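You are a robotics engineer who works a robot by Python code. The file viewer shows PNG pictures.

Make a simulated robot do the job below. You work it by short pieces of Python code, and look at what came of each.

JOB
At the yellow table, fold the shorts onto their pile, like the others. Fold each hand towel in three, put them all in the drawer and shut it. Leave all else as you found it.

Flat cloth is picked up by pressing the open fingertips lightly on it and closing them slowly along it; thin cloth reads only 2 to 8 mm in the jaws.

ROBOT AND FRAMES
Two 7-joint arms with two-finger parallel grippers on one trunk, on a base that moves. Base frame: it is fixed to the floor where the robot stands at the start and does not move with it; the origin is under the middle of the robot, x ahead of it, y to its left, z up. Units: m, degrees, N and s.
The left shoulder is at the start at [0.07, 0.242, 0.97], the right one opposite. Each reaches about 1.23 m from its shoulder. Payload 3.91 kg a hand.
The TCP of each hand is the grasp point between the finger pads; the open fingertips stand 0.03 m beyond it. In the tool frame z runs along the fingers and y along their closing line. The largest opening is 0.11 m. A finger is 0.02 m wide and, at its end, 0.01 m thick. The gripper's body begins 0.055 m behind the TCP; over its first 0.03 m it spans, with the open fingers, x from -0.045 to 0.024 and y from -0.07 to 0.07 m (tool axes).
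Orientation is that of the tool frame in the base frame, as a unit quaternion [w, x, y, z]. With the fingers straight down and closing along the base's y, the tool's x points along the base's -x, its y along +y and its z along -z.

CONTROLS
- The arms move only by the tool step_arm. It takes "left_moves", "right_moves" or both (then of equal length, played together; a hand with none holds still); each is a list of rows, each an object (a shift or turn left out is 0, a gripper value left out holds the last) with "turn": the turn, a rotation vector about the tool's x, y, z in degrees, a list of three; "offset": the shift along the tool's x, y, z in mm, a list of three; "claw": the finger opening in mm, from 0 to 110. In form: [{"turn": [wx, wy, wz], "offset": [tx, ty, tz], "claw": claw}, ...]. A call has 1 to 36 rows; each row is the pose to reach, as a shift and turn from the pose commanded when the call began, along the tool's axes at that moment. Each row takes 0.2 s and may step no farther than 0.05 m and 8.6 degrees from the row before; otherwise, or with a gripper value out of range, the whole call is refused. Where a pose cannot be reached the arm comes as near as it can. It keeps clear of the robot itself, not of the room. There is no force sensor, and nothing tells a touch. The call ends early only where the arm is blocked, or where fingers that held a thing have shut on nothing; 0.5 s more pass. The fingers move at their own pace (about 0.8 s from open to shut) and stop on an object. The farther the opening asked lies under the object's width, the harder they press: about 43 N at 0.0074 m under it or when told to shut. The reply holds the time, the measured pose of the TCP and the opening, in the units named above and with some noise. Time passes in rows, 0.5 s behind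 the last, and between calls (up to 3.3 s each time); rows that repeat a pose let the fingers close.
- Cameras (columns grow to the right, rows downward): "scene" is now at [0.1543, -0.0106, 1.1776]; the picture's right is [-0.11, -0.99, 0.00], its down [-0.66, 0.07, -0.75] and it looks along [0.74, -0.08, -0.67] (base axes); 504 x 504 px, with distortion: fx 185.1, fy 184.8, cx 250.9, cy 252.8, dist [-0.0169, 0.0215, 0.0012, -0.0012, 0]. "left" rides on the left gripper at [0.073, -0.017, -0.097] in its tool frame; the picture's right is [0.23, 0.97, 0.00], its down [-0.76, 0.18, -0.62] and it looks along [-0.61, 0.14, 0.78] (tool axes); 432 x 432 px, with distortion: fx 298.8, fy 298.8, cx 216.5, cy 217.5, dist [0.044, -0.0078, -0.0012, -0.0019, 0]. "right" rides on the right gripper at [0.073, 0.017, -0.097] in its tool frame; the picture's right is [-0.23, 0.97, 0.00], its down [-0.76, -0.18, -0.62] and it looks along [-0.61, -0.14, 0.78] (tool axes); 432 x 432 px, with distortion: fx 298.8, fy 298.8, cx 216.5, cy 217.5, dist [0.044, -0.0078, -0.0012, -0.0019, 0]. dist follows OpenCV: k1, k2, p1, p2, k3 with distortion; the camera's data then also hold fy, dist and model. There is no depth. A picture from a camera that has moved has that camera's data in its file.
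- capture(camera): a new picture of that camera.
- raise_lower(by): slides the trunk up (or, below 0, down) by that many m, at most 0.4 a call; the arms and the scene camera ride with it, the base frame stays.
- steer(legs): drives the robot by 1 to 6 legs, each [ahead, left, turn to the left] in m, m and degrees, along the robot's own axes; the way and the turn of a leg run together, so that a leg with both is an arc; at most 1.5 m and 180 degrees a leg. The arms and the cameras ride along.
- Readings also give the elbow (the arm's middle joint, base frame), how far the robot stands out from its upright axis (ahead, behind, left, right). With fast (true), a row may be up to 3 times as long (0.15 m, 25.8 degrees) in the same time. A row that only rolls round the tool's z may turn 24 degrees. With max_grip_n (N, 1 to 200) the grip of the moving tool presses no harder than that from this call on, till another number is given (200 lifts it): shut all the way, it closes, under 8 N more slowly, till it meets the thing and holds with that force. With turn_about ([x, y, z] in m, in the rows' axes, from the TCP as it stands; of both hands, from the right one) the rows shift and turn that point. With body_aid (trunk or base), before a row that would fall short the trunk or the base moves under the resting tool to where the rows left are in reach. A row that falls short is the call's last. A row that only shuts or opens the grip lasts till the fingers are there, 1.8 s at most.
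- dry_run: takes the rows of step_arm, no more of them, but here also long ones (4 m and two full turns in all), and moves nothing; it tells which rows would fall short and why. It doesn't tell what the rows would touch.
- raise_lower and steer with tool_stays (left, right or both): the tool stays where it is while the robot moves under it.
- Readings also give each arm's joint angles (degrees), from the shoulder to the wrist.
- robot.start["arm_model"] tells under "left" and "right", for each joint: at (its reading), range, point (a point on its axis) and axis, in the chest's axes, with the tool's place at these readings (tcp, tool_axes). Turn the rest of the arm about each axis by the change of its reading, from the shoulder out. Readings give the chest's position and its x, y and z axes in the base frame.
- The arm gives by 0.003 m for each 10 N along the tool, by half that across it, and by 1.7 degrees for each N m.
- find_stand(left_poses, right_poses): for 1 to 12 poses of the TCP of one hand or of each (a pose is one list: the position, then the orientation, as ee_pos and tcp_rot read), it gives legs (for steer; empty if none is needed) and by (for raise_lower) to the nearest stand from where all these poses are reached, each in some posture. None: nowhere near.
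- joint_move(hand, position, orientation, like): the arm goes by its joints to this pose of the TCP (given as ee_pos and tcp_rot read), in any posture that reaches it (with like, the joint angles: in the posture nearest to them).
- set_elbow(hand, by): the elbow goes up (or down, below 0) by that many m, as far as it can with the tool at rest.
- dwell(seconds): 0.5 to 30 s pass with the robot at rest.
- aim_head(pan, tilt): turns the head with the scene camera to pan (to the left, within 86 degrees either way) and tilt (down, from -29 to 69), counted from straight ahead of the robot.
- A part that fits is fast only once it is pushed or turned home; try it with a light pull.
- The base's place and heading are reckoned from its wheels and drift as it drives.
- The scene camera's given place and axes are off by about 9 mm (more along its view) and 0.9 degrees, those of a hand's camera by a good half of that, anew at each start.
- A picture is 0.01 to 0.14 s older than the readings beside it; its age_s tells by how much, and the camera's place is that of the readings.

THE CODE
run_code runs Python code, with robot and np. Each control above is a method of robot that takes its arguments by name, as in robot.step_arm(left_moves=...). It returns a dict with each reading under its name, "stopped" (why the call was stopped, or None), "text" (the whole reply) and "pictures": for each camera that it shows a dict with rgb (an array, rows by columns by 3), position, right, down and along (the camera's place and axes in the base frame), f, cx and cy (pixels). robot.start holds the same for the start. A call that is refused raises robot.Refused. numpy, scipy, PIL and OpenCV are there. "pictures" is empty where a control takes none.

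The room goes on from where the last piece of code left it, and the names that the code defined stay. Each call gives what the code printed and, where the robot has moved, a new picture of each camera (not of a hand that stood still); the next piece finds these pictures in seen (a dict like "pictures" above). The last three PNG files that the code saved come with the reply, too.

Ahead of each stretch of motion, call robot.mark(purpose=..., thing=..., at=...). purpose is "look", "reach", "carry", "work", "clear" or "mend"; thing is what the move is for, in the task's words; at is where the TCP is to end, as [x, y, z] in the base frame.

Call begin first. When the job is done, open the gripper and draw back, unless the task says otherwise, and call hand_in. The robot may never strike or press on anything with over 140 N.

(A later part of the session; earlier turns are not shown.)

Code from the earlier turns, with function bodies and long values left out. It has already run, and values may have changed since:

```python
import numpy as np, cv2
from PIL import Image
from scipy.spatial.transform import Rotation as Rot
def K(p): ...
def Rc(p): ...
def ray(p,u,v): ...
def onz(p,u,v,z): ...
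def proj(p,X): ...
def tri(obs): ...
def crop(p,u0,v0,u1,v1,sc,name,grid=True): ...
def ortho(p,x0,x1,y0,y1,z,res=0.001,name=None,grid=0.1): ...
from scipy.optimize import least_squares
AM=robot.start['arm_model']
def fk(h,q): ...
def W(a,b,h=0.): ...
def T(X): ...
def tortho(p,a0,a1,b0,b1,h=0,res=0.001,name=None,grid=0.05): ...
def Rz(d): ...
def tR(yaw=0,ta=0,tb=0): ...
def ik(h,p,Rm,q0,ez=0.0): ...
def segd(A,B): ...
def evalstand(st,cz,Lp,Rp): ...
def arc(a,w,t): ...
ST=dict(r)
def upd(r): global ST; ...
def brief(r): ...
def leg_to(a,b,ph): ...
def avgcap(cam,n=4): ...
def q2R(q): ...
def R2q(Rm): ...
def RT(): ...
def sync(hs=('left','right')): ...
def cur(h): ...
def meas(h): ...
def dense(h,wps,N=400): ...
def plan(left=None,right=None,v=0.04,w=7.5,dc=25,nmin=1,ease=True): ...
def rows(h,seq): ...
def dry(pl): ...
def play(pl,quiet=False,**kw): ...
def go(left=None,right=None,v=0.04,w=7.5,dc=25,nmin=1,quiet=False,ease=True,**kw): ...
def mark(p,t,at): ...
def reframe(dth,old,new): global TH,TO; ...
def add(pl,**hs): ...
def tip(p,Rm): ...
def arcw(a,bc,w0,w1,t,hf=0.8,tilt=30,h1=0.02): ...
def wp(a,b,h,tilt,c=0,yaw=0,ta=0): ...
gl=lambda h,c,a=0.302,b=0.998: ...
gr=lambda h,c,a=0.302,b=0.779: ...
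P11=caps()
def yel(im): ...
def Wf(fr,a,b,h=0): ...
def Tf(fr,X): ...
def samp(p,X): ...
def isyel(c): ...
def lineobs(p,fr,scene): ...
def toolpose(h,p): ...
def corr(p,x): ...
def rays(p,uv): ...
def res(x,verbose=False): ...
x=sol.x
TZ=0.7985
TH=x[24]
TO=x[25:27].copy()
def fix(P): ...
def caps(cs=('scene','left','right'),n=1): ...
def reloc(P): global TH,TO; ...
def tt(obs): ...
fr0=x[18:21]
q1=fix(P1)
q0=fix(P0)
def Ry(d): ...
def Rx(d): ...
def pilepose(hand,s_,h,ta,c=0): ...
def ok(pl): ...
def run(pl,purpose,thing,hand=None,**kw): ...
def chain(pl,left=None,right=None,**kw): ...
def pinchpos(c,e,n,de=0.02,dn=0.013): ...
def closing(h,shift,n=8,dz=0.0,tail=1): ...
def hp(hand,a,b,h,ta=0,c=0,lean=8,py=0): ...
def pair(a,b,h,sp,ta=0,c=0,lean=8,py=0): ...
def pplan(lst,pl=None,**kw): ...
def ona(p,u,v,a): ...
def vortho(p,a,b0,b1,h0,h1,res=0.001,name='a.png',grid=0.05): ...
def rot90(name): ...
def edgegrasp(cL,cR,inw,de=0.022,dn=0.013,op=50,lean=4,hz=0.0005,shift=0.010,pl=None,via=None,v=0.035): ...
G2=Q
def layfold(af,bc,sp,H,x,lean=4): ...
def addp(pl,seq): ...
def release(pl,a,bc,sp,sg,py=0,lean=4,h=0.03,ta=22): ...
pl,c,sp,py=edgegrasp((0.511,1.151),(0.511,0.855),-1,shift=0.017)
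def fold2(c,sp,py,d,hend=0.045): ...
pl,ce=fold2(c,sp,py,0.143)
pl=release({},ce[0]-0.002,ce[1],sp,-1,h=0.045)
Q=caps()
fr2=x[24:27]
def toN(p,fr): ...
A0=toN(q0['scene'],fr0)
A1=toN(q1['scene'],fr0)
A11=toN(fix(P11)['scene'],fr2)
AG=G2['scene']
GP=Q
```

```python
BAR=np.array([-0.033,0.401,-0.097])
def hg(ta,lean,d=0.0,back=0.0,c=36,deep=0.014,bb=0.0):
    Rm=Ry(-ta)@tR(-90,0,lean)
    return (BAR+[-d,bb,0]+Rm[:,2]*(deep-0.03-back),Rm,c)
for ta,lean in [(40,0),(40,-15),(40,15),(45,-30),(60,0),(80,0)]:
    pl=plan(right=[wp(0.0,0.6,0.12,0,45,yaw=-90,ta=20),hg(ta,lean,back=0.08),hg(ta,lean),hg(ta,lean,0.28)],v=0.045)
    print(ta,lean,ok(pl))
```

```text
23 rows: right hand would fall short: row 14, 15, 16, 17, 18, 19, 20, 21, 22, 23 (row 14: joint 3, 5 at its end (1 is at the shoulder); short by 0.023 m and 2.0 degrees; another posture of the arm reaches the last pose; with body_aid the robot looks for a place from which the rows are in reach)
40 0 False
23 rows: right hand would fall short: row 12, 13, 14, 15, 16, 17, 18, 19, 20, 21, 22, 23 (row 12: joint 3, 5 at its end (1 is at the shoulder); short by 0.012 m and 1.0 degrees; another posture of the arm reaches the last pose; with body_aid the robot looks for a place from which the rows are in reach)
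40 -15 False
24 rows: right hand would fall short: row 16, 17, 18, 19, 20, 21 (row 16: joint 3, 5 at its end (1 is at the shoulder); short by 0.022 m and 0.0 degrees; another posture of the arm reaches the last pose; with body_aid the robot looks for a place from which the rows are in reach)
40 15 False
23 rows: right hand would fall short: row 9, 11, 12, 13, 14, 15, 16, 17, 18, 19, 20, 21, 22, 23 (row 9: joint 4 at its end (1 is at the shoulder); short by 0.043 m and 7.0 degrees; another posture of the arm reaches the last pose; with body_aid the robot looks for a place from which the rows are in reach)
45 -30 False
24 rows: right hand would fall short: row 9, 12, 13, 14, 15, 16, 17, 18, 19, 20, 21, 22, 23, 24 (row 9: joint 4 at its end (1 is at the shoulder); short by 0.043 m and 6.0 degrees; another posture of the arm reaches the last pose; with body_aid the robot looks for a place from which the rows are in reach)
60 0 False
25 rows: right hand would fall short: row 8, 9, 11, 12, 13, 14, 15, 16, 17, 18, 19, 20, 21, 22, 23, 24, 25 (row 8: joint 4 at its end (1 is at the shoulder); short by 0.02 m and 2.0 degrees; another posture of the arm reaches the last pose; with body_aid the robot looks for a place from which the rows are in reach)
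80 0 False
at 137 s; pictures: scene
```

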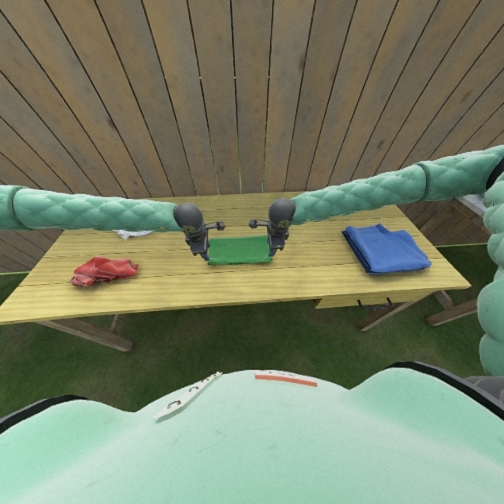

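```python
def ikm(h,p,Rm,q0):
    lo,hi=np.array(AM[h]['range']).T
    def f(q):
        pp,RR,pts=fk(h,q)
        m=np.minimum(q-lo,hi-q)
        return np.r_[(pp-p)*100,Rot.from_matrix(RR@Rm.T).as_rotvec()*30,np.clip(25-m,0,None)*0.01,pts[3][2]*0.2,(q-q0)*0.0005]
    r=least_squares(f,np.clip(q0,lo+0.1,hi-0.1),bounds=(lo,hi),max_nfev=50)
    m=np.minimum(r.x-lo,hi-r.x)
    return r.x,np.linalg.norm(r.fun[:6]),m.min(),m.argmin()+1
def scan(h,poses,st,cz,q0=None):
    a0,b0,ph=st; Rb=Rz(ph); c=np.array([a0,b0,cz-TZ])+Rb@[0.01,0,0]
    q=np.array(ST[h+'_joint angles'] if q0 is None else q0,float); out=[]
    for p,Rm,*_ in poses:
        q,e,m,j=ikm(h,Rb.T@(np.array(p)-c),Rb.T@Rm,q); out.append('%s%d(j%d)'%('X' if e>0.3 else '',m,j))
    return ' '.join(out),np.round(q).astype(int),np.round(Rb@fk(h,q)[2][3]+c,2)
st=(-0.452,0.999,0)
drop=[pair(-0.04,0.40,0.05,0.25,0,0,4),pair(-0.05,0.40,-0.02,0.25,5,0,4),pair(-0.17,0.40,-0.12,0.25,22,0,4)]
for cz in(1.32,1.2,1.1,1.0):
    print(cz)
    for ta,lean in[(40,0),(40,15),(35,25)]:
        print('  handle',ta,lean,*scan('right',[hg(ta,lean,back=0.08),hg(ta,lean),hg(ta,lean,.15),hg(ta,lean,0.3)],st,cz))
    print('  drop L',*scan('left',[d[0] for d in drop],st,cz)); print('  drop R',*scan('right',[d[1] for d in drop],st,cz))
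```

```text
1.32
  handle 40 0 X0(j3) X0(j3) X0(j3) X0(j2) [  97  147 -147  121 -100   17 -125] [-0.82  0.45  0.44]
  handle 40 15 3(j3) 24(j3) 24(j3) 24(j3) [  24   96 -122  114  -95  -44 -103] [-0.41  0.22  0.54]
  handle 35 25 24(j5) 22(j5) 27(j1) 24(j1) [ -41   97  -60  112 -106  -44  -87] [-0.34  0.22  0.54]
  drop L 4(j2) 4(j2) 0(j2) [  42  -23 -113   81 -154   91   26] [-0.06  1.    0.16]
  drop R 31(j3) 25(j3) 14(j3) [  67  102 -133  107 -143    6  -45] [-0.47  0.22  0.53]
1.2
  handle 40 0 10(j4) 0(j3) 4(j3) 3(j2) [  82  144 -143  131 -141    6  -79] [-0.81  0.42  0.43]
  handle 40 15 18(j4) 21(j3) 18(j4) 18(j4) [  30  112 -122  126 -105  -34  -97] [-0.49  0.24  0.54]
  handle 35 25 24(j5) 24(j5) 21(j4) 21(j4) [  18  111 -110  123 -123  -34  -75] [-0.44  0.24  0.55]
  drop L 3(j2) 3(j2) 0(j2) [  44  -23 -104   91 -153  102   23] [-0.05  1.    0.05]
  drop R 28(j4) 28(j4) 24(j3) [  72  117 -122  117 -103   22  -89] [-0.59  0.26  0.45]
1.1
  handle 40 0 4(j4) 10(j4) 4(j4) 1(j2) [  67  145 -130  139 -140    2  -72] [-0.79  0.43  0.44]
  handle 40 15 12(j4) 16(j4) 10(j4) 0(j2) [  73  147 -127  133  -48   23 -162] [-0.81  0.44  0.41]
  handle 35 25 19(j4) 20(j4) 14(j4) 14(j4) [  12  123 -104  130 -130  -37  -68] [-0.44  0.28  0.56]
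  drop L 2(j2) 1(j2) X0(j2) [  35  -23  -92   98 -164  115   10] [-0.1   1.   -0.09]
  drop R 26(j4) 25(j4) 20(j4) [  64  124 -107  124  -93   28  -95] [-0.63  0.29  0.41]
1.0
  handle 40 0 0(j4) 5(j4) X0(j4) 0(j4) [ -29  131  -91  144  -86  -70 -103] [-0.22  0.33  0.49]
  handle 40 15 9(j4) 11(j4) 5(j4) X0(j7) [  56  147 -114  138  -27   22 -172] [-0.75  0.43  0.43]
  handle 35 25 15(j4) 16(j4) 9(j4) 0(j2) [  57  147 -112  135  -29   35 -169] [-0.75  0.43  0.43]
  drop L 2(j2) 1(j2) X0(j2) [  50  -23  -91  106 -147  115   20] [-0.01  1.   -0.11]
  drop R 24(j6) 24(j4) 16(j2) [  59  131  -95  128  -82   34 -101] [-0.66  0.32  0.36]
at 137 s; pictures: none, as the robot has not moved
```

```python
for st in[(-0.5,1.0,-30),(-0.52,1.0,-45),(-0.62,0.9,-25),(-0.72,0.75,-10),(-0.75,0.6,0)]:
  for cz in(1.32,1.17):
    print(st,cz)
    for ta,lean in[(40,0)]:
        print('  handle',ta,lean,*scan('right',[hg(ta,lean,back=0.08),hg(ta,lean),hg(ta,lean,.15),hg(ta,lean,0.3)],st,cz))
    print('  drop L',*scan('left',[d[0] for d in drop],st,cz)); print('  drop R',*scan('right',[d[1] for d in drop],st,cz))
```

```text
(-0.5, 1.0, -30) 1.32
  handle 40 0 20(j5) 21(j5) 22(j5) 24(j5) [ -38   61   -6  119 -139   26  -87] [-0.91  0.42  0.29]
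  drop L 32(j2) 26(j3) 20(j2) [  60   -2 -112   92 -140   86   48] [0.06 0.9  0.25]
  drop R 30(j3) 24(j3) 24(j3) [  74   67 -122   99 -109   24  -78] [-0.6   0.22  0.44]
(-0.5, 1.0, -30) 1.17
  handle 40 0 19(j4) 23(j5) 16(j4) 3(j5) [  80   96 -129  133 -160   21  -44] [-0.86  0.3   0.35]
  drop L 35(j2) 31(j2) 20(j2) [  74   -2 -110  104 -127   91   52] [0.1  0.87 0.22]
  drop R 38(j6) 38(j3) 29(j3) [  84   76 -118  111 -104   38  -82] [-0.68  0.23  0.34]
(-0.52, 1.0, -45) 1.32
  handle 40 0 22(j5) 23(j5) 22(j5) 24(j5) [  11   64  -55  115 -140   29  -82] [-0.92  0.39  0.27]
  drop L 33(j3) 24(j3) 24(j3) [  72    8 -123   99 -131   78   63] [0.09 0.79 0.34]
  drop R 32(j3) 24(j3) 24(j3) [  77   46 -122   91 -100   27  -85] [-0.63  0.25  0.41]
(-0.52, 1.0, -45) 1.17
  handle 40 0 24(j3) 24(j5) 23(j5) 15(j4) [  47   76  -86  128 -140   30  -65] [-0.92  0.33  0.26]
  drop L 32(j4) 32(j4) 26(j3) [  86    9 -121  111 -120   81   66] [0.12 0.78 0.32]
  drop R 36(j6) 39(j3) 27(j3) [  87   53 -119  102  -97   38  -84] [-0.68  0.24  0.34]
(-0.62, 0.9, -25) 1.32
  handle 40 0 11(j5) 10(j5) 10(j5) 18(j5) [ -30   20    6  123 -146   56 -112] [-0.94  0.57  0.06]
  drop L 36(j3) 25(j3) 24(j3) [  71    4 -123   99 -136   75   49] [0.01 0.88 0.34]
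  drop R 31(j3) 24(j3) 24(j3) [  74   60 -122  102 -125   28  -52] [-0.59  0.12  0.42]
(-0.62, 0.9, -25) 1.17
  handle 40 0 19(j5) 17(j5) 14(j5) 5(j4) [ -30   40    4  138 -145   61  -88] [-0.96  0.41 -0.01]
  drop L 39(j4) 37(j3) 26(j3) [  86    5 -120  111 -124   77   52] [0.04 0.87 0.32]
  drop R 38(j6) 38(j3) 28(j3) [  85   68 -119  113 -115   39  -60] [-0.66  0.11  0.34]
(-0.72, 0.75, -10) 1.32
  handle 40 0 0(j5) X0(j5) X0(j5) 0(j5) [ -32   -3    9  128 -164   58 -112] [-0.94  0.56  0.04]
  drop L 35(j3) 24(j3) 23(j5) [  72    9 -123  102 -141   68   35] [-0.1   0.94  0.34]
  drop R 30(j3) 24(j3) 23(j5) [  57   65 -103  109 -141   40  -32] [-0.56 -0.01  0.37]
(-0.72, 0.75, -10) 1.17
  handle 40 0 10(j5) 8(j5) 0(j5) 0(j5) [ -29    0    9  143 -164   77 -105] [-0.91  0.53 -0.12]
  drop L 39(j6) 37(j3) 25(j3) [  86    9 -121  114 -129   71   37] [-0.07  0.94  0.32]
  drop R 39(j6) 37(j3) 23(j4) [  83   71 -119  121 -130   45  -34] [-0.58 -0.03  0.33]
(-0.75, 0.6, 0) 1.32
  handle 40 0 X0(j5) X0(j5) X0(j3) X0(j3) [  78   26 -147  129 -164   84   47] [-0.2   0.14  0.39]
  drop L 41(j3) 27(j3) 18(j5) [  73   16 -124  106 -145   64   25] [-0.18  0.96  0.35]
  drop R 28(j3) 24(j3) 13(j5) [  34   63  -78  115 -151   53  -23] [-0.52 -0.11  0.3 ]
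(-0.75, 0.6, 0) 1.17
  handle 40 0 7(j5) 5(j5) X0(j5) X0(j3) [  90   32 -147  144 -164   87   45] [-0.21  0.09  0.35]
  drop L 39(j6) 37(j3) 24(j3) [  86   17 -122  118 -134   68   27] [-0.15  0.97  0.32]
  drop R 33(j4) 31(j4) 16(j4) [  74   69 -112  128 -140   55  -14] [-0.47 -0.14  0.3 ]
at 137 s; pictures: none, as the robot has not moved
```

```python
lg=leg_to(-0.50,1.0,-32); print(lg)
mark('reach','drawer',[0.0,0.57,0.16])
r=upd(robot.steer(legs=[lg])); sync()
Q=caps(); reloc(Q); brief(ST)
for ta,lean in [(40,0),(40,10),(38,20)]:
    pl=plan(right=[wp(-0.08,0.47,0.06,0,40,yaw=-100,ta=25),hg(ta,lean,back=0.06),hg(ta,lean),hg(ta,lean,0.30)],v=0.045)
    print(ta,lean,ok(pl))
```

```text
[-0.04709176558999028, -0.012198894368132129, -32.05615302711476]
reloc 35 8 dth 0.09 dO [0.0017 0.0033]
left [0.0868 0.7909 0.1576] w 0.0502 q [86.9, 47.3, -108.3, 127.0, -115.0, 69.8, -5.1] elb [0.22 1.28 0.49]
right [-0.0481  0.5736  0.1585] w 0.0505 q [91.2, 44.9, -113.1, 126.7, -114.2, 67.1, -2.7] elb [-0.41  0.24  0.52]
base [-0.501  1.001] -31.8 chest z 1.319 t 139.1 stopped None
40 0 True
40 10 True
38 20 True
at 139 s; pictures: scene, right, left
```

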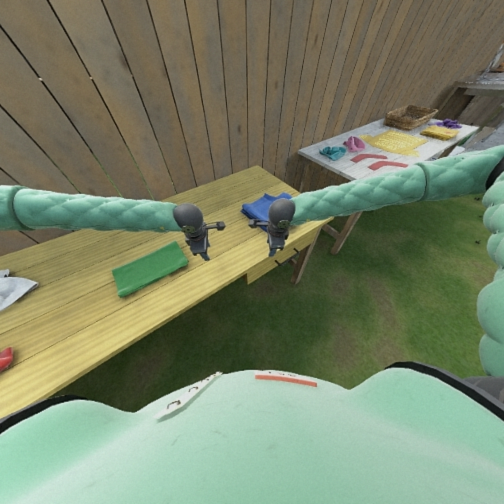

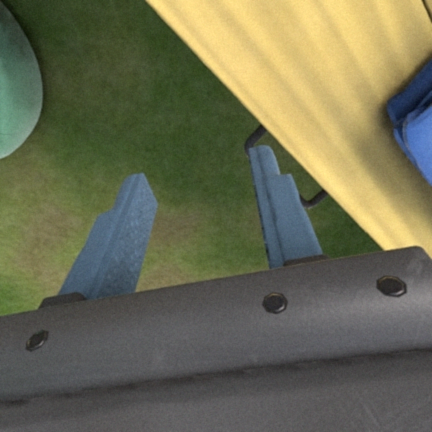

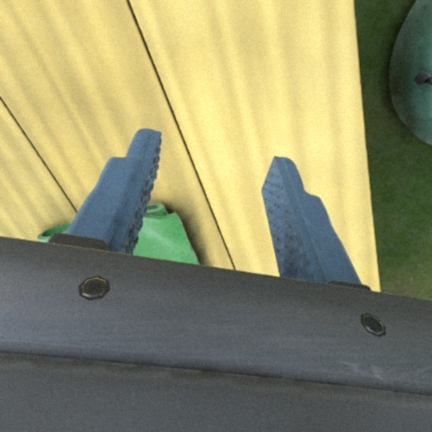

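```python
pl=plan(right=[wp(-0.085,0.46,0.03,3,40,yaw=-100,ta=28),hg(40,5,back=0.045)],v=0.045,w=8)
run(pl,'reach','drawer handle')
Q=caps(('right','scene'))
def overlay(p,pts,name,sc=3):
    im=cv2.resize(p['rgb'],None,fx=sc,fy=sc,interpolation=cv2.INTER_CUBIC)
    for u,v in proj(p,[W(*q) for q in pts]):
        if abs(u)<2000: cv2.circle(im,(int((u+.5)*sc),int((v+.5)*sc)),3,(255,0,0),-1)
    Image.fromarray(im).save(name)
overlay(Q['right'],[(-0.033,b,-0.097) for b in np.linspace(0.331,0.471,8)]+[(0.006,b,-0.096) for b in(0.331,0.471)]+[(0,b,0) for b in np.linspace(0.2,0.5,7)],'a.png')
```

```text
left [0.0854 0.7899 0.1583] w 0.0502 q [86.9, 47.3, -108.3, 126.9, -115.1, 69.8, -5.1] elb [0.22 1.28 0.49]
right [-0.0734  0.3949 -0.0506] w 0.0353 q [68.3, 59.7, -112.7, 107.8, -154.3, 20.8, -34.1] elb [-0.57  0.23  0.4 ]
base [-0.501  1.001] -31.8 chest z 1.3192 t 141.4 stopped None
at 141 s; pictures: scene, right, a.png
```

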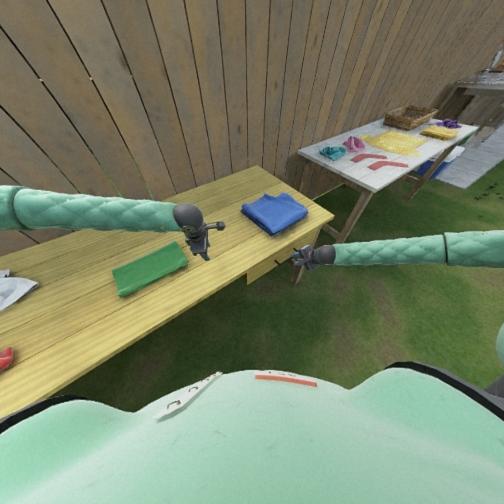

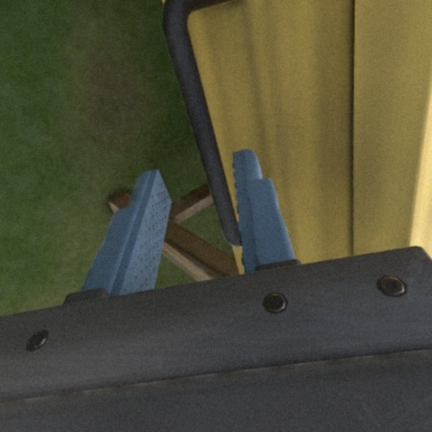

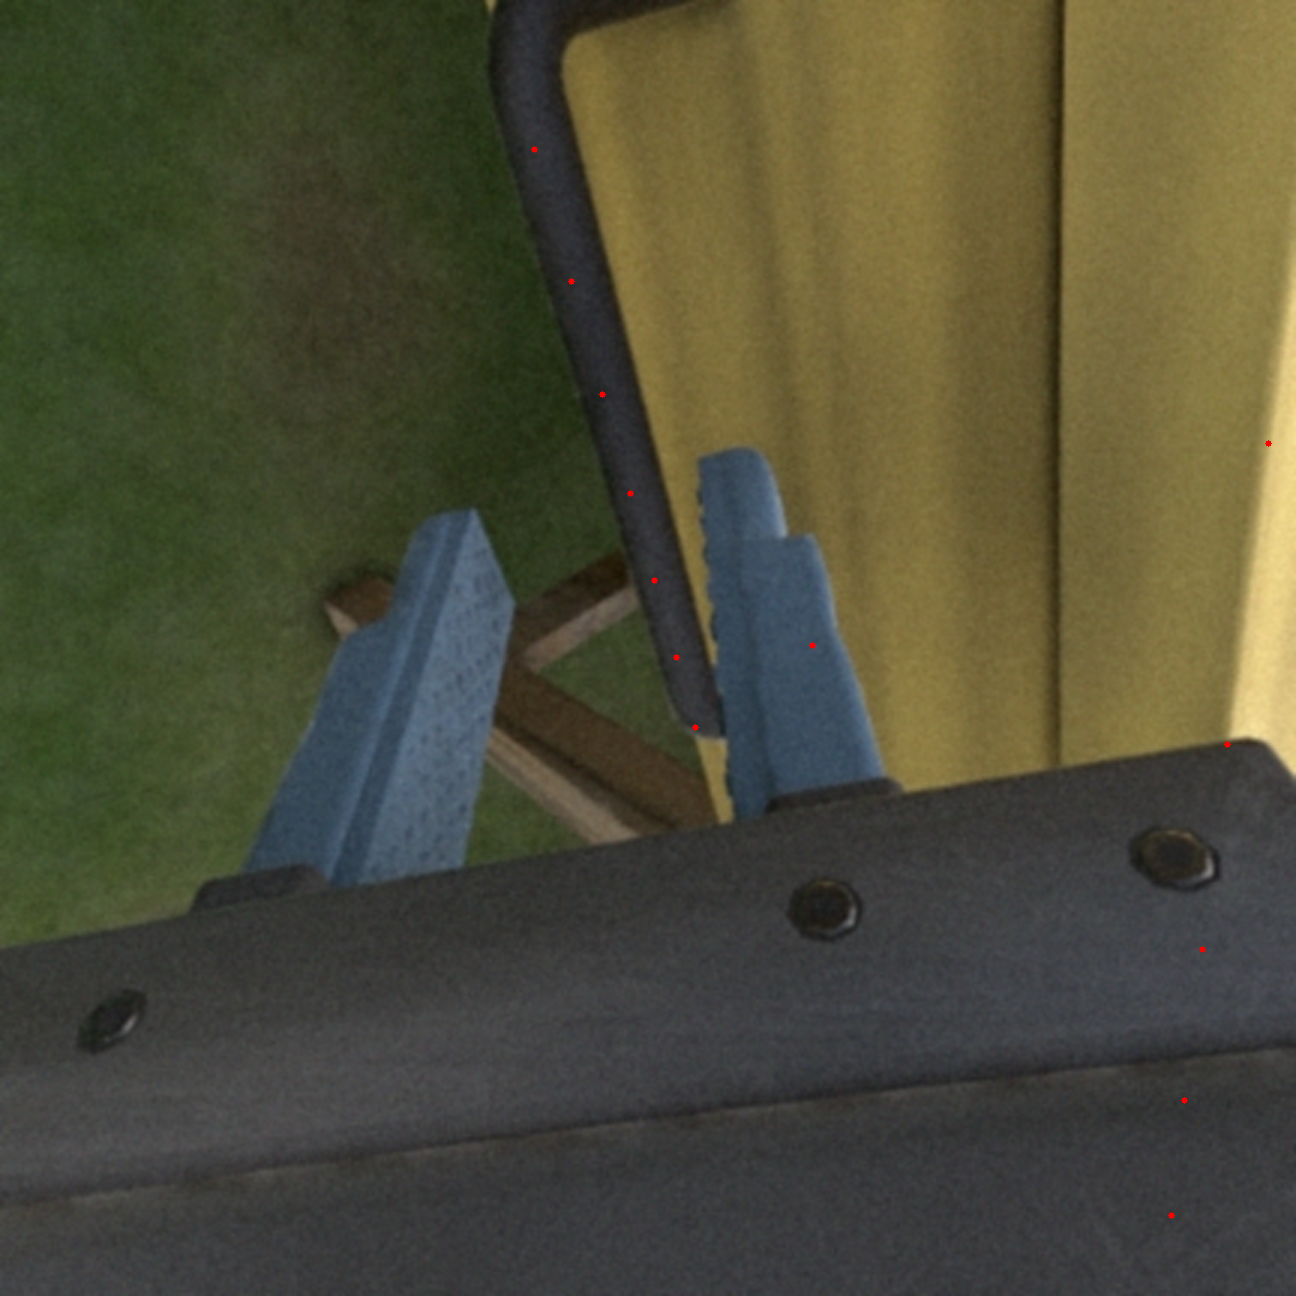

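```python
pl=plan(right=[hg(40,5,deep=0.016)],v=0.018)
add(pl,right=[(None,None,0)])
run(pl,'reach','drawer handle')
pl=plan(right=[hg(40,5,0.02,c=0,deep=0.016)],v=0.008,ease=False)
chain(pl,right=[hg(40,5,0.20,c=0,deep=0.016)],v=0.022)
run(pl,'work','drawer')
print(cur('right')[0])
Q=caps(); crop(Q['scene'],220,200,380,340,8,'a.png')
```

```text
left [0.0857 0.7904 0.1582] w 0.0502 q [86.9, 47.3, -108.3, 127.0, -115.0, 69.8, -5.1] elb [0.22 1.28 0.49]
right [-0.0404  0.3992 -0.0839] w 0.0118 q [59.2, 56.3, -102.6, 102.4, -149.8, 21.4, -42.3] elb [-0.56  0.25  0.35]
base [-0.501  1.001] -31.8 chest z 1.319 t 143.3 stopped None
left [0.0855 0.79   0.1583] w 0.0502 q [86.7, 47.3, -108.3, 126.7, -115.0, 69.7, -5.3] elb [0.22 1.28 0.49]
right [-0.2394  0.3992 -0.0838] w 0.0118 q [25.1, 73.1, -74.0, 114.9, -154.0, 18.6, -53.0] elb [-0.76  0.28  0.35]
base [-0.501  1.001] -31.8 chest z 1.3201 t 146.4 stopped None
[-0.24196478  0.39977982 -0.08631619]
at 146 s; pictures: scene, right, a.png
```

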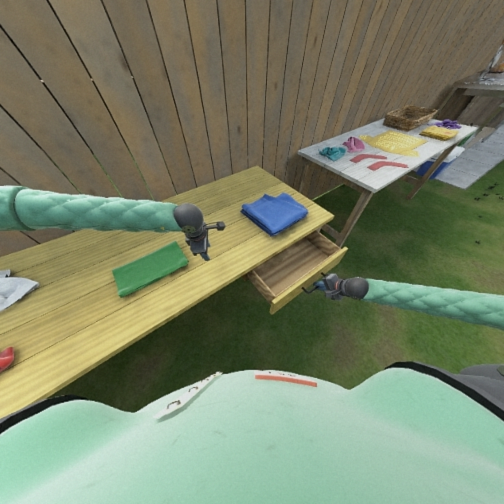

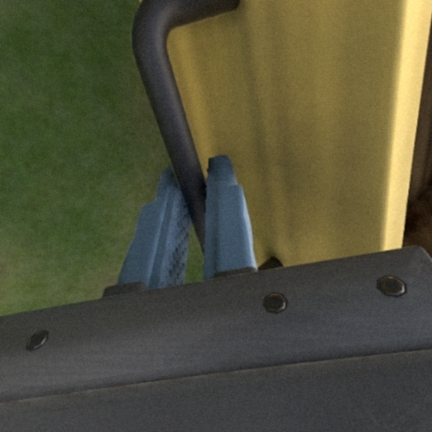

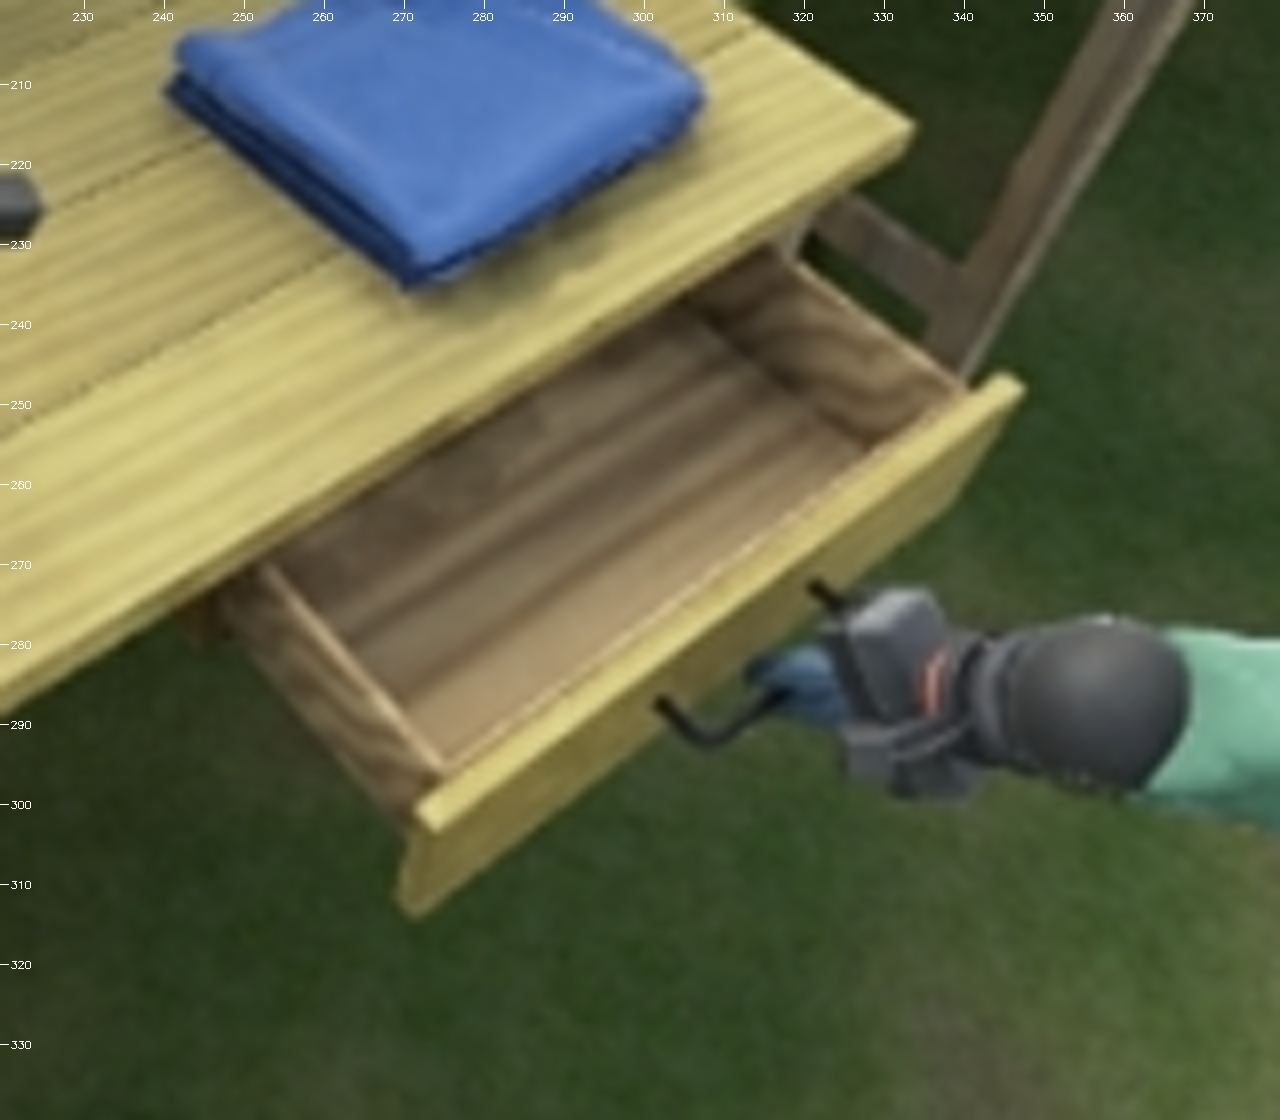

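```python
dopen=0.20
for d in (0.225,0.25,0.275,0.30):
    pl=plan(right=[hg(40,5,d,c=0,deep=0.016)],v=0.0126,ease=False)
    run(pl,'work','drawer',quiet=True)
    lag=meas('right')[0]-cur('right')[0]; print(d,np.round(lag,4),ST['right_gripper_width'],ST['right_joint angles'])
    dopen=d-max(0,lag[0]-0.0025)
    if lag[0]>0.006: break
Q=caps(); crop(Q['scene'],220,200,400,360,7,'a.png')
```

```text
0.225 [ 0.0019 -0.0007  0.0025] 0.0118 [17.9, 74.9, -67.8, 116.0, -154.1, 17.5, -54.4]
0.25 [ 0.0023 -0.0007  0.0025] 0.0118 [9.8, 76.2, -60.7, 116.8, -154.2, 16.3, -55.8]
0.275 [ 0.0025 -0.0007  0.0026] 0.0118 [1.5, 77.5, -53.8, 117.6, -155.0, 14.7, -56.3]
0.3 [ 0.0026 -0.0007  0.0026] 0.0118 [-8.8, 78.4, -44.8, 118.2, -155.9, 13.2, -56.9]
at 149 s; pictures: scene, right, a.png
```

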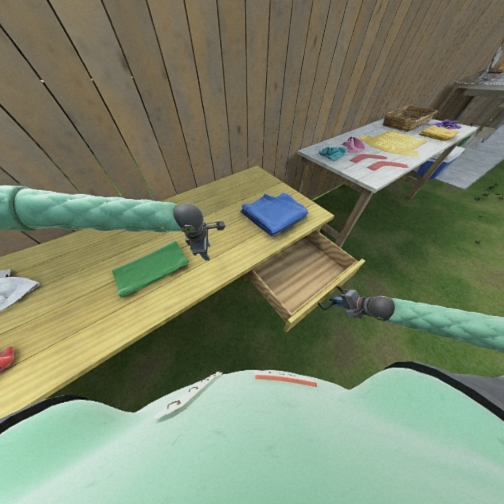

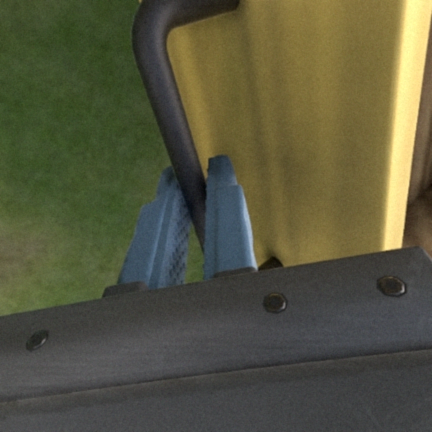

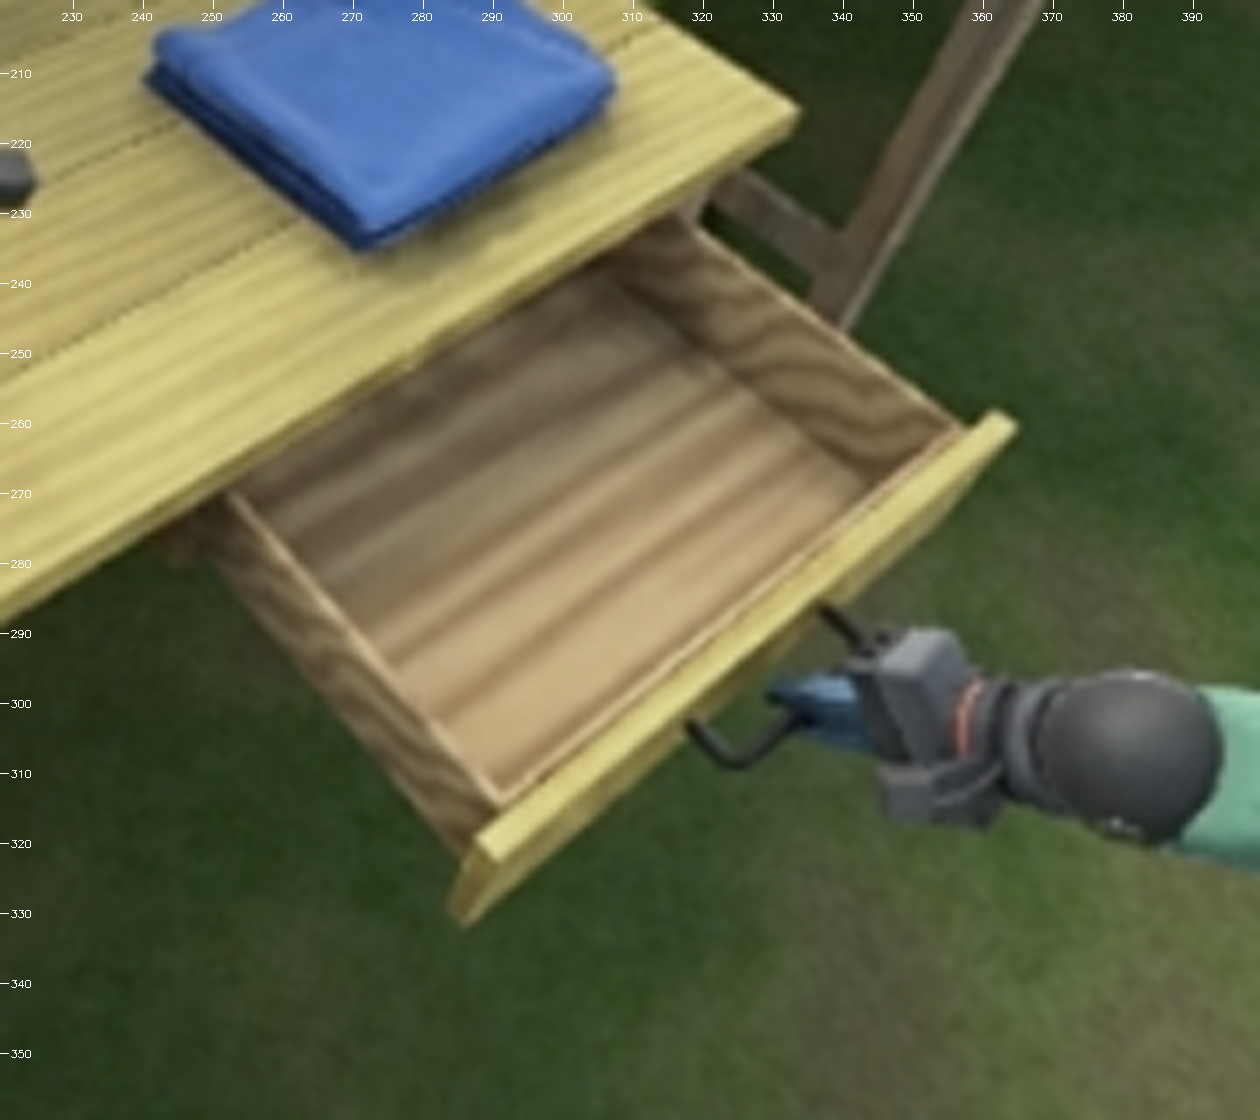

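```python
DQ=Q; Sx=Q['scene']
def onb(p,u,v,b):
    d=RT().T@ray(p,u,v); o=T(p['position']); return o+d*(b-o[1])/d[1]
for uv in[(289.5,322),(364.8,260.3),(286,331.5)]: print('front',np.round(ona(Sx,*uv,-0.294),3))
for h in(-0.04,-0.05,-0.06):
    print(h,[np.round(T(onz(Sx,*uv,TZ+h)),3) for uv in[(291.5,312.5),(255,270.5),(355.5,261),(319,232.5)]])
for h in(-0.14,-0.15,-0.16): print('floor',h,[np.round(T(onz(Sx,*uv,TZ+h)),3) for uv in[(343,267.5),(307,239)]])
tortho(Sx,0.08,0.45,0.76,1.24,0.012,0.0005,'a.png',0.02);
tortho(GP['left'],0.1,0.4,1.04,1.24,0.02,0.0004,'b.png',0.02);
tortho(GP['right'],0.1,0.4,0.78,0.98,0.02,0.0004,'c.png',0.02);
```

```text
front [-0.294  0.674  0.016]
front [-0.294  0.162 -0.016]
front [-0.294  0.66  -0.142]
-0.04 [array([-0.263,  0.621, -0.04 ]), array([-0.011,  0.618, -0.04 ]), array([-0.266,  0.179, -0.04 ]), array([-0.024,  0.172, -0.04 ])]
-0.05 [array([-0.262,  0.617, -0.05 ]), array([-0.006,  0.614, -0.05 ]), array([-0.264,  0.169, -0.05 ]), array([-0.019,  0.162, -0.05 ])]
-0.06 [array([-0.26 ,  0.613, -0.06 ]), array([-0.001,  0.61 , -0.06 ]), array([-0.262,  0.159, -0.06 ]), array([-0.014,  0.152, -0.06 ])]
floor -0.14 [array([-0.235,  0.175, -0.14 ]), array([ 0.031,  0.177, -0.14 ])]
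floor -0.15 [array([-0.233,  0.166, -0.15 ]), array([ 0.036,  0.168, -0.15 ])]
floor -0.16 [array([-0.231,  0.157, -0.16 ]), array([ 0.041,  0.159, -0.16 ])]
at 149 s; pictures: a.png, b.png, c.png
```

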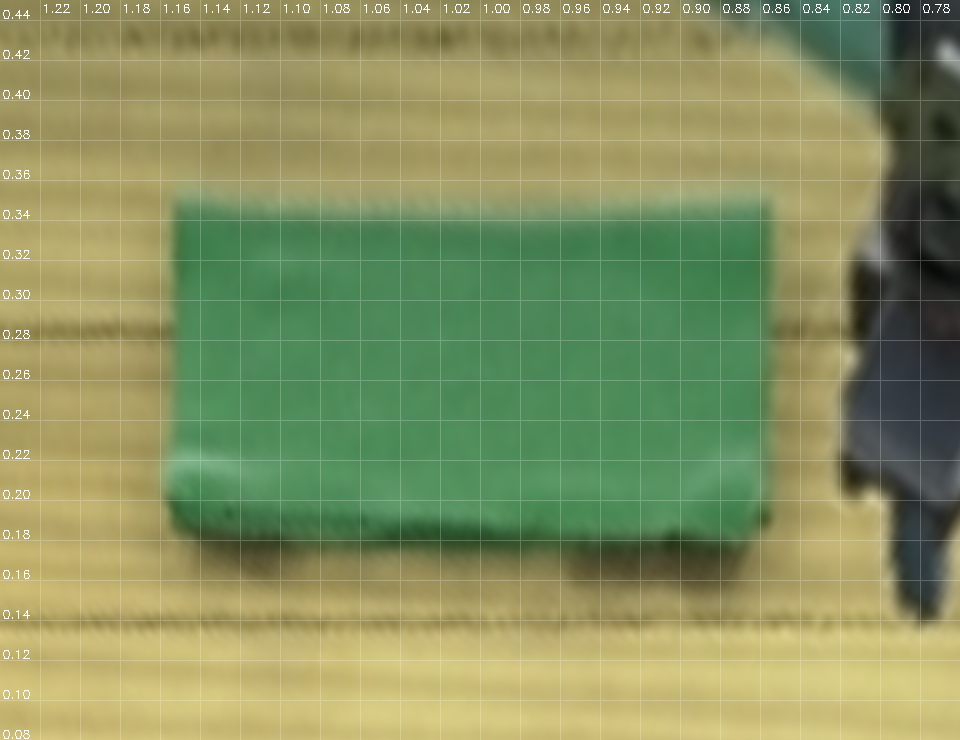

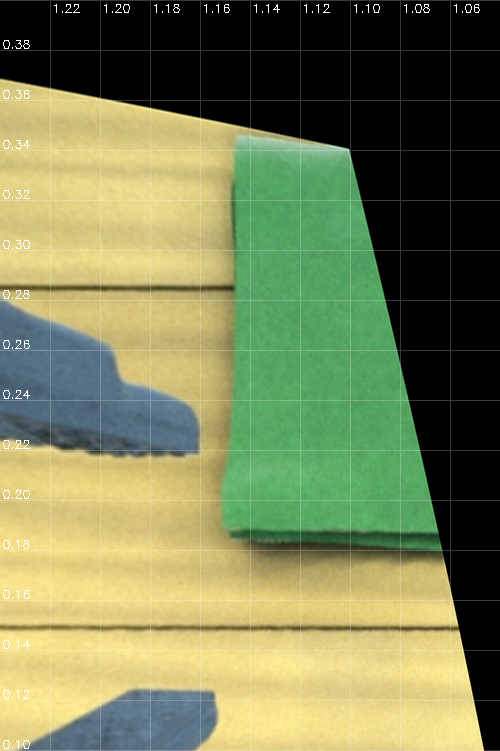

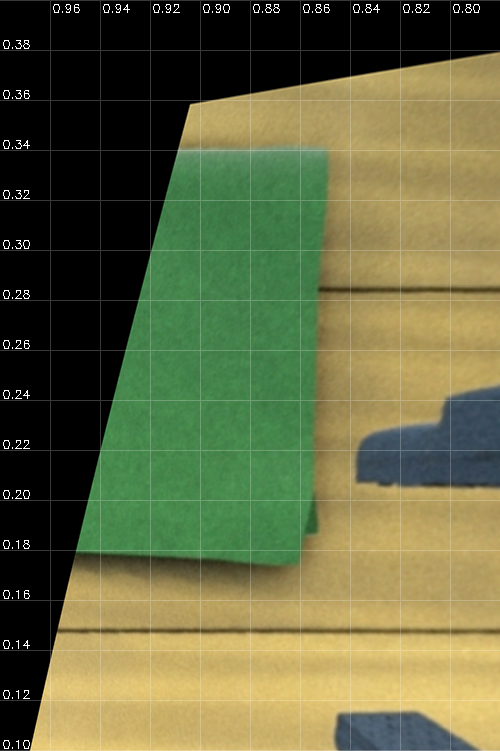

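```python
pl=add({},right=[hg(40,5,0.2985,c=22,deep=0.016),hg(40,5,0.2985,back=0.002,c=36,deep=0.016),hg(40,5,0.2985,back=0.022,c=38,deep=0.016),hg(40,5,0.2985,back=0.05,c=40,deep=0.016)])
run(pl,'clear','drawer handle',quiet=True)
def pkpose(ae,bc,sp,h,c,py=0,ta=5,sh=0,dn=0.023):
    p=np.array([ae,bc])+Rz(py)[:2,0]*(dn+sh); return pair(p[0],p[1],h,sp,ta,c,6,py)
g=pkpose(0.182,1.003,0.235,0.06,70)
pl=plan(left=[hp('left',0.12,0.92,0.14,8,55,6,-20),hp('left',0.17,1.06,0.13,6,65,6,-8),hp('left',0.20,1.12,0.11,5,70,6),g[0]],
        right=[hp('right',-0.32,0.44,0.04,25,45,6,-5),hp('right',-0.10,0.62,0.13,10,60,6,-10),hp('right',0.16,0.85,0.12,5,70,6),g[1]],v=0.047,w=8)
run(pl,'reach','green hand towel')
Q=caps(); 
tortho(Q['left'],0.12,0.36,1.04,1.24,0.02,0.0003,'b.png',0.02);
tortho(Q['right'],0.12,0.36,0.78,0.98,0.02,0.0003,'c.png',0.02);
```

```text
left [0.202  1.1228 0.0901] w 0.071 q [81.6, 84.4, -111.7, 125.7, -114.1, 59.4, -10.5] elb [0.04 1.58 0.5 ]
right [0.2012 0.8813 0.09  ] w 0.0685 q [53.8, 3.3, -73.8, 90.3, -126.8, 92.9, -44.1] elb [-0.19  0.53  0.21]
base [-0.501  1.001] -31.8 chest z 1.3193 t 156.2 stopped None
at 156 s; pictures: scene, right, left, b.png, c.png
```

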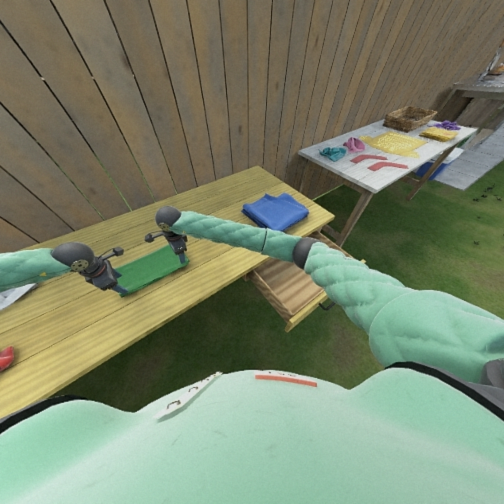

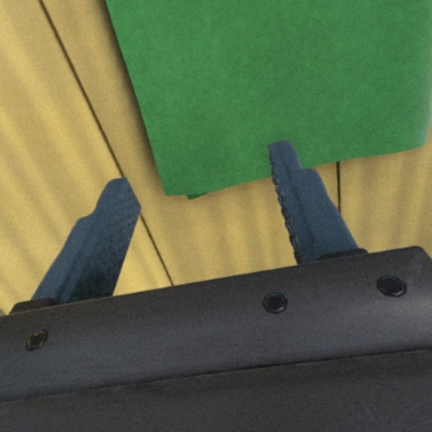

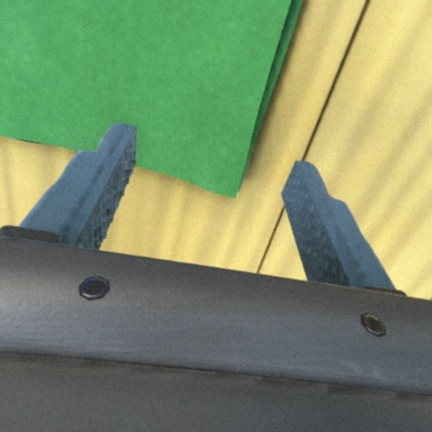

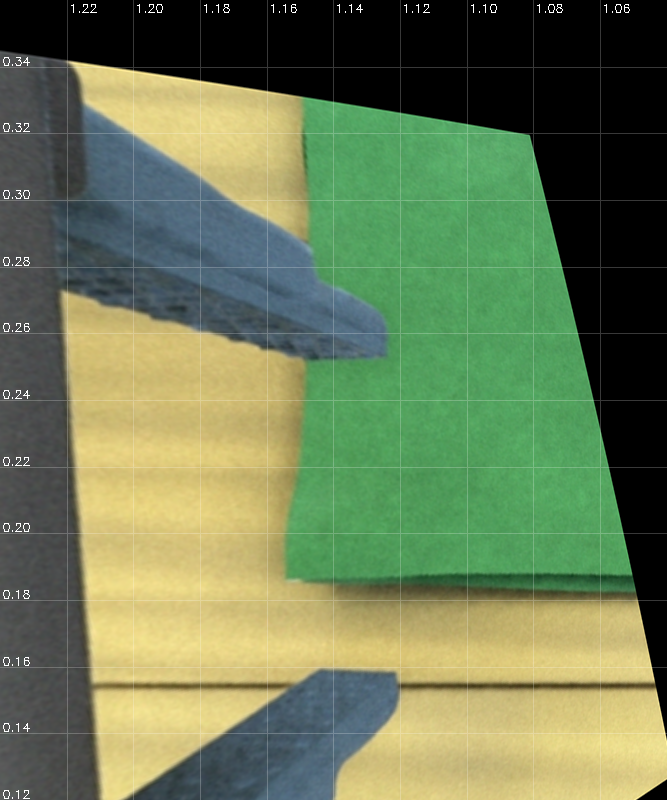

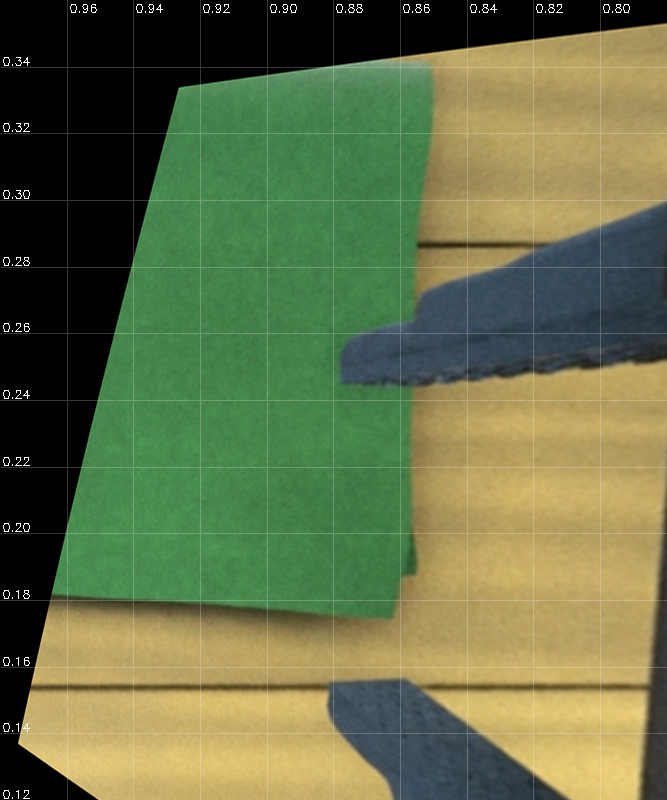

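```python
def pkgrasp(ae,bc,sp,py,op=70,h0=0.004,h1=0.006):
    seq=[pkpose(ae,bc,sp,h,op,py) for h in(0.04,0.022,0.011,h0,h0)]
    n=10
    seq+=[pkpose(ae,bc,sp,h0+(h1-h0)*min(i,n)/n,op*max(0,1-i/n),py,sh=0.012*min(i,n)/n) for i in range(1,n+1)]
    return addp({},seq)
pl=pkgrasp(0.181,1.004,0.235,-1.5)
run(pl,'reach','green hand towel')
print(cur('left')[0])
```

```text
left [0.2154 1.1225 0.0402] w 0.0118 q [80.9, 80.8, -116.0, 120.7, -115.8, 54.3, -11.5] elb [0.07 1.56 0.49]
right [0.2092 0.8828 0.0413] w 0.0084 q [52.3, 2.6, -75.8, 85.8, -128.3, 88.7, -45.1] elb [-0.19  0.54  0.2 ]
base [-0.501  1.001] -31.8 chest z 1.3182 t 160.0 stopped None
[0.21654643 1.12374639 0.03572212]
at 160 s; pictures: scene, right, left
```

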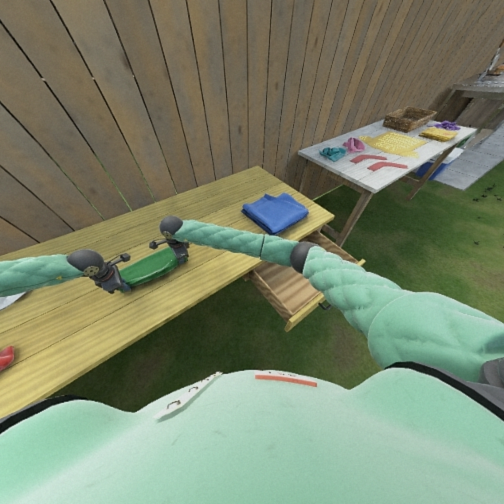

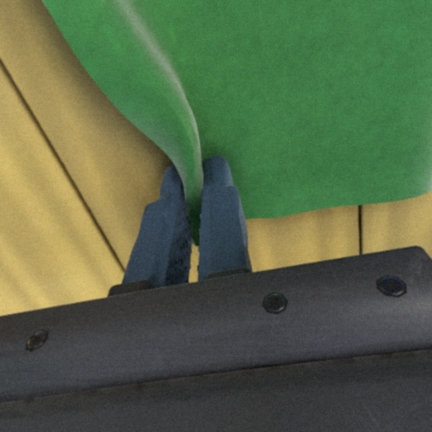

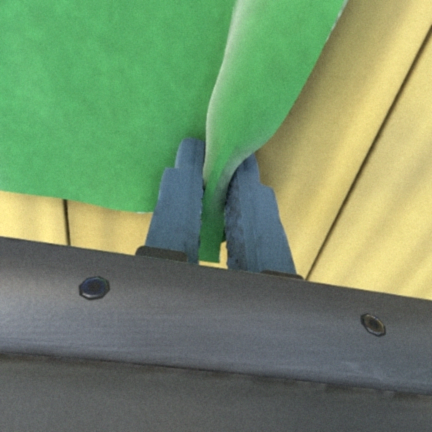

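```python
sp=0.235
pl=pplan([pair(0.22,1.0,0.07,sp,3,0,6,-1.5),pair(0.21,0.97,0.19,sp,0,0,6,-2)],v=0.03)
run(pl,'carry','green hand towel')
Q=caps(); vortho(Q['scene'],0.21,0.76,1.2,-0.03,0.3,0.0005)
```

```text
left [0.2138 1.0899 0.2203] w 0.0105 q [92.1, 84.4, -105.4, 127.5, -97.0, 73.5, -16.4] elb [0.05 1.58 0.51]
right [0.2051 0.8492 0.2204] w 0.0077 q [65.5, 4.9, -73.0, 92.8, -111.4, 99.5, -38.5] elb [-0.15  0.49  0.31]
base [-0.501  1.001] -31.8 chest z 1.3186 t 162.0 stopped None
at 164 s; pictures: scene, right, left, a.png
```

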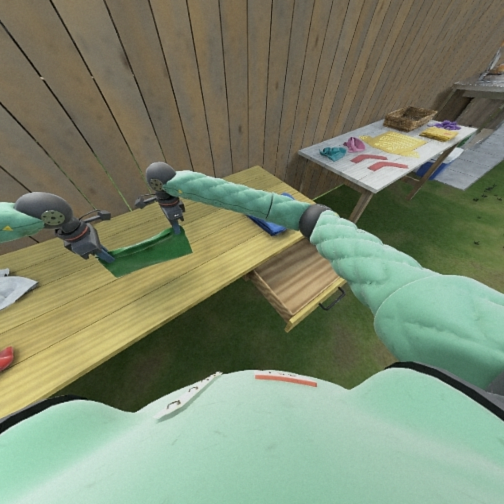

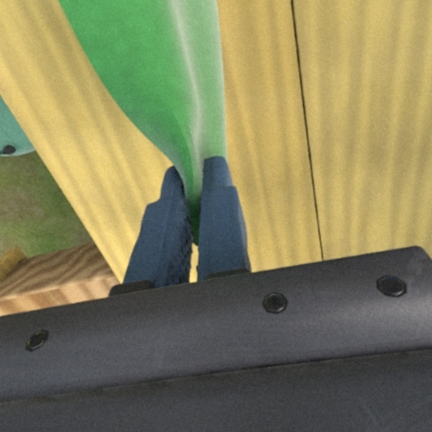

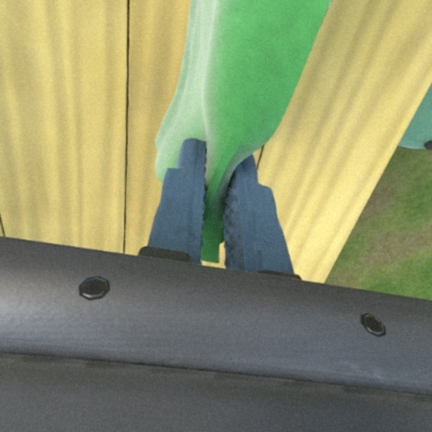

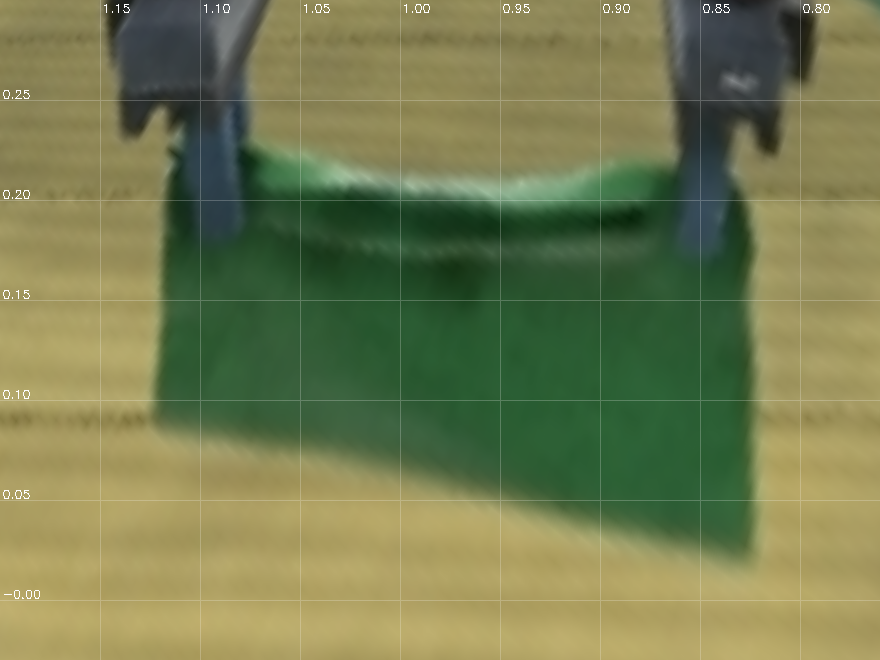

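```python
FLOOR=-0.138
def todrawer(sp,hl,base,via,bc=0.40):
    z=FLOOR+base
    lst=via+[pair(-0.07,bc,0.15,sp,0,0,6),pair(-0.06,bc,z+hl+0.035,sp,0,0,6),pair(-0.047,bc,z+hl,sp,2,0,6),pair(-0.095,bc,z+hl*0.62,sp,7,0,6),pair(-0.152,bc,z+0.036,sp,12,0,6)]
    p1=pplan(lst[:-3],v=0.042); return pplan(lst[-3:],p1,v=0.022,ease=False)
pl=todrawer(sp,0.135,0,[pair(0.03,0.72,0.21,sp,0,0,6,-8)])
run(pl,'carry','green hand towel')
Q=caps(); tortho(Q['scene'],-0.32,0.1,0.1,0.7,FLOOR+0.012,0.0006,'a.png',0.05);
```

```text
left [-0.1587  0.5196 -0.0723] w 0.0102 q [70.5, 1.4, -116.4, 96.5, -128.2, 72.1, 50.7] elb [0.11 0.88 0.33]
right [-0.1587  0.2785 -0.0732] w 0.0077 q [38.0, 63.1, -67.6, 98.8, -110.7, 56.9, -89.1] elb [-0.66  0.27  0.31]
base [-0.501  1.001] -31.8 chest z 1.3191 t 171.2 stopped None
at 171 s; pictures: scene, right, left, a.png
```

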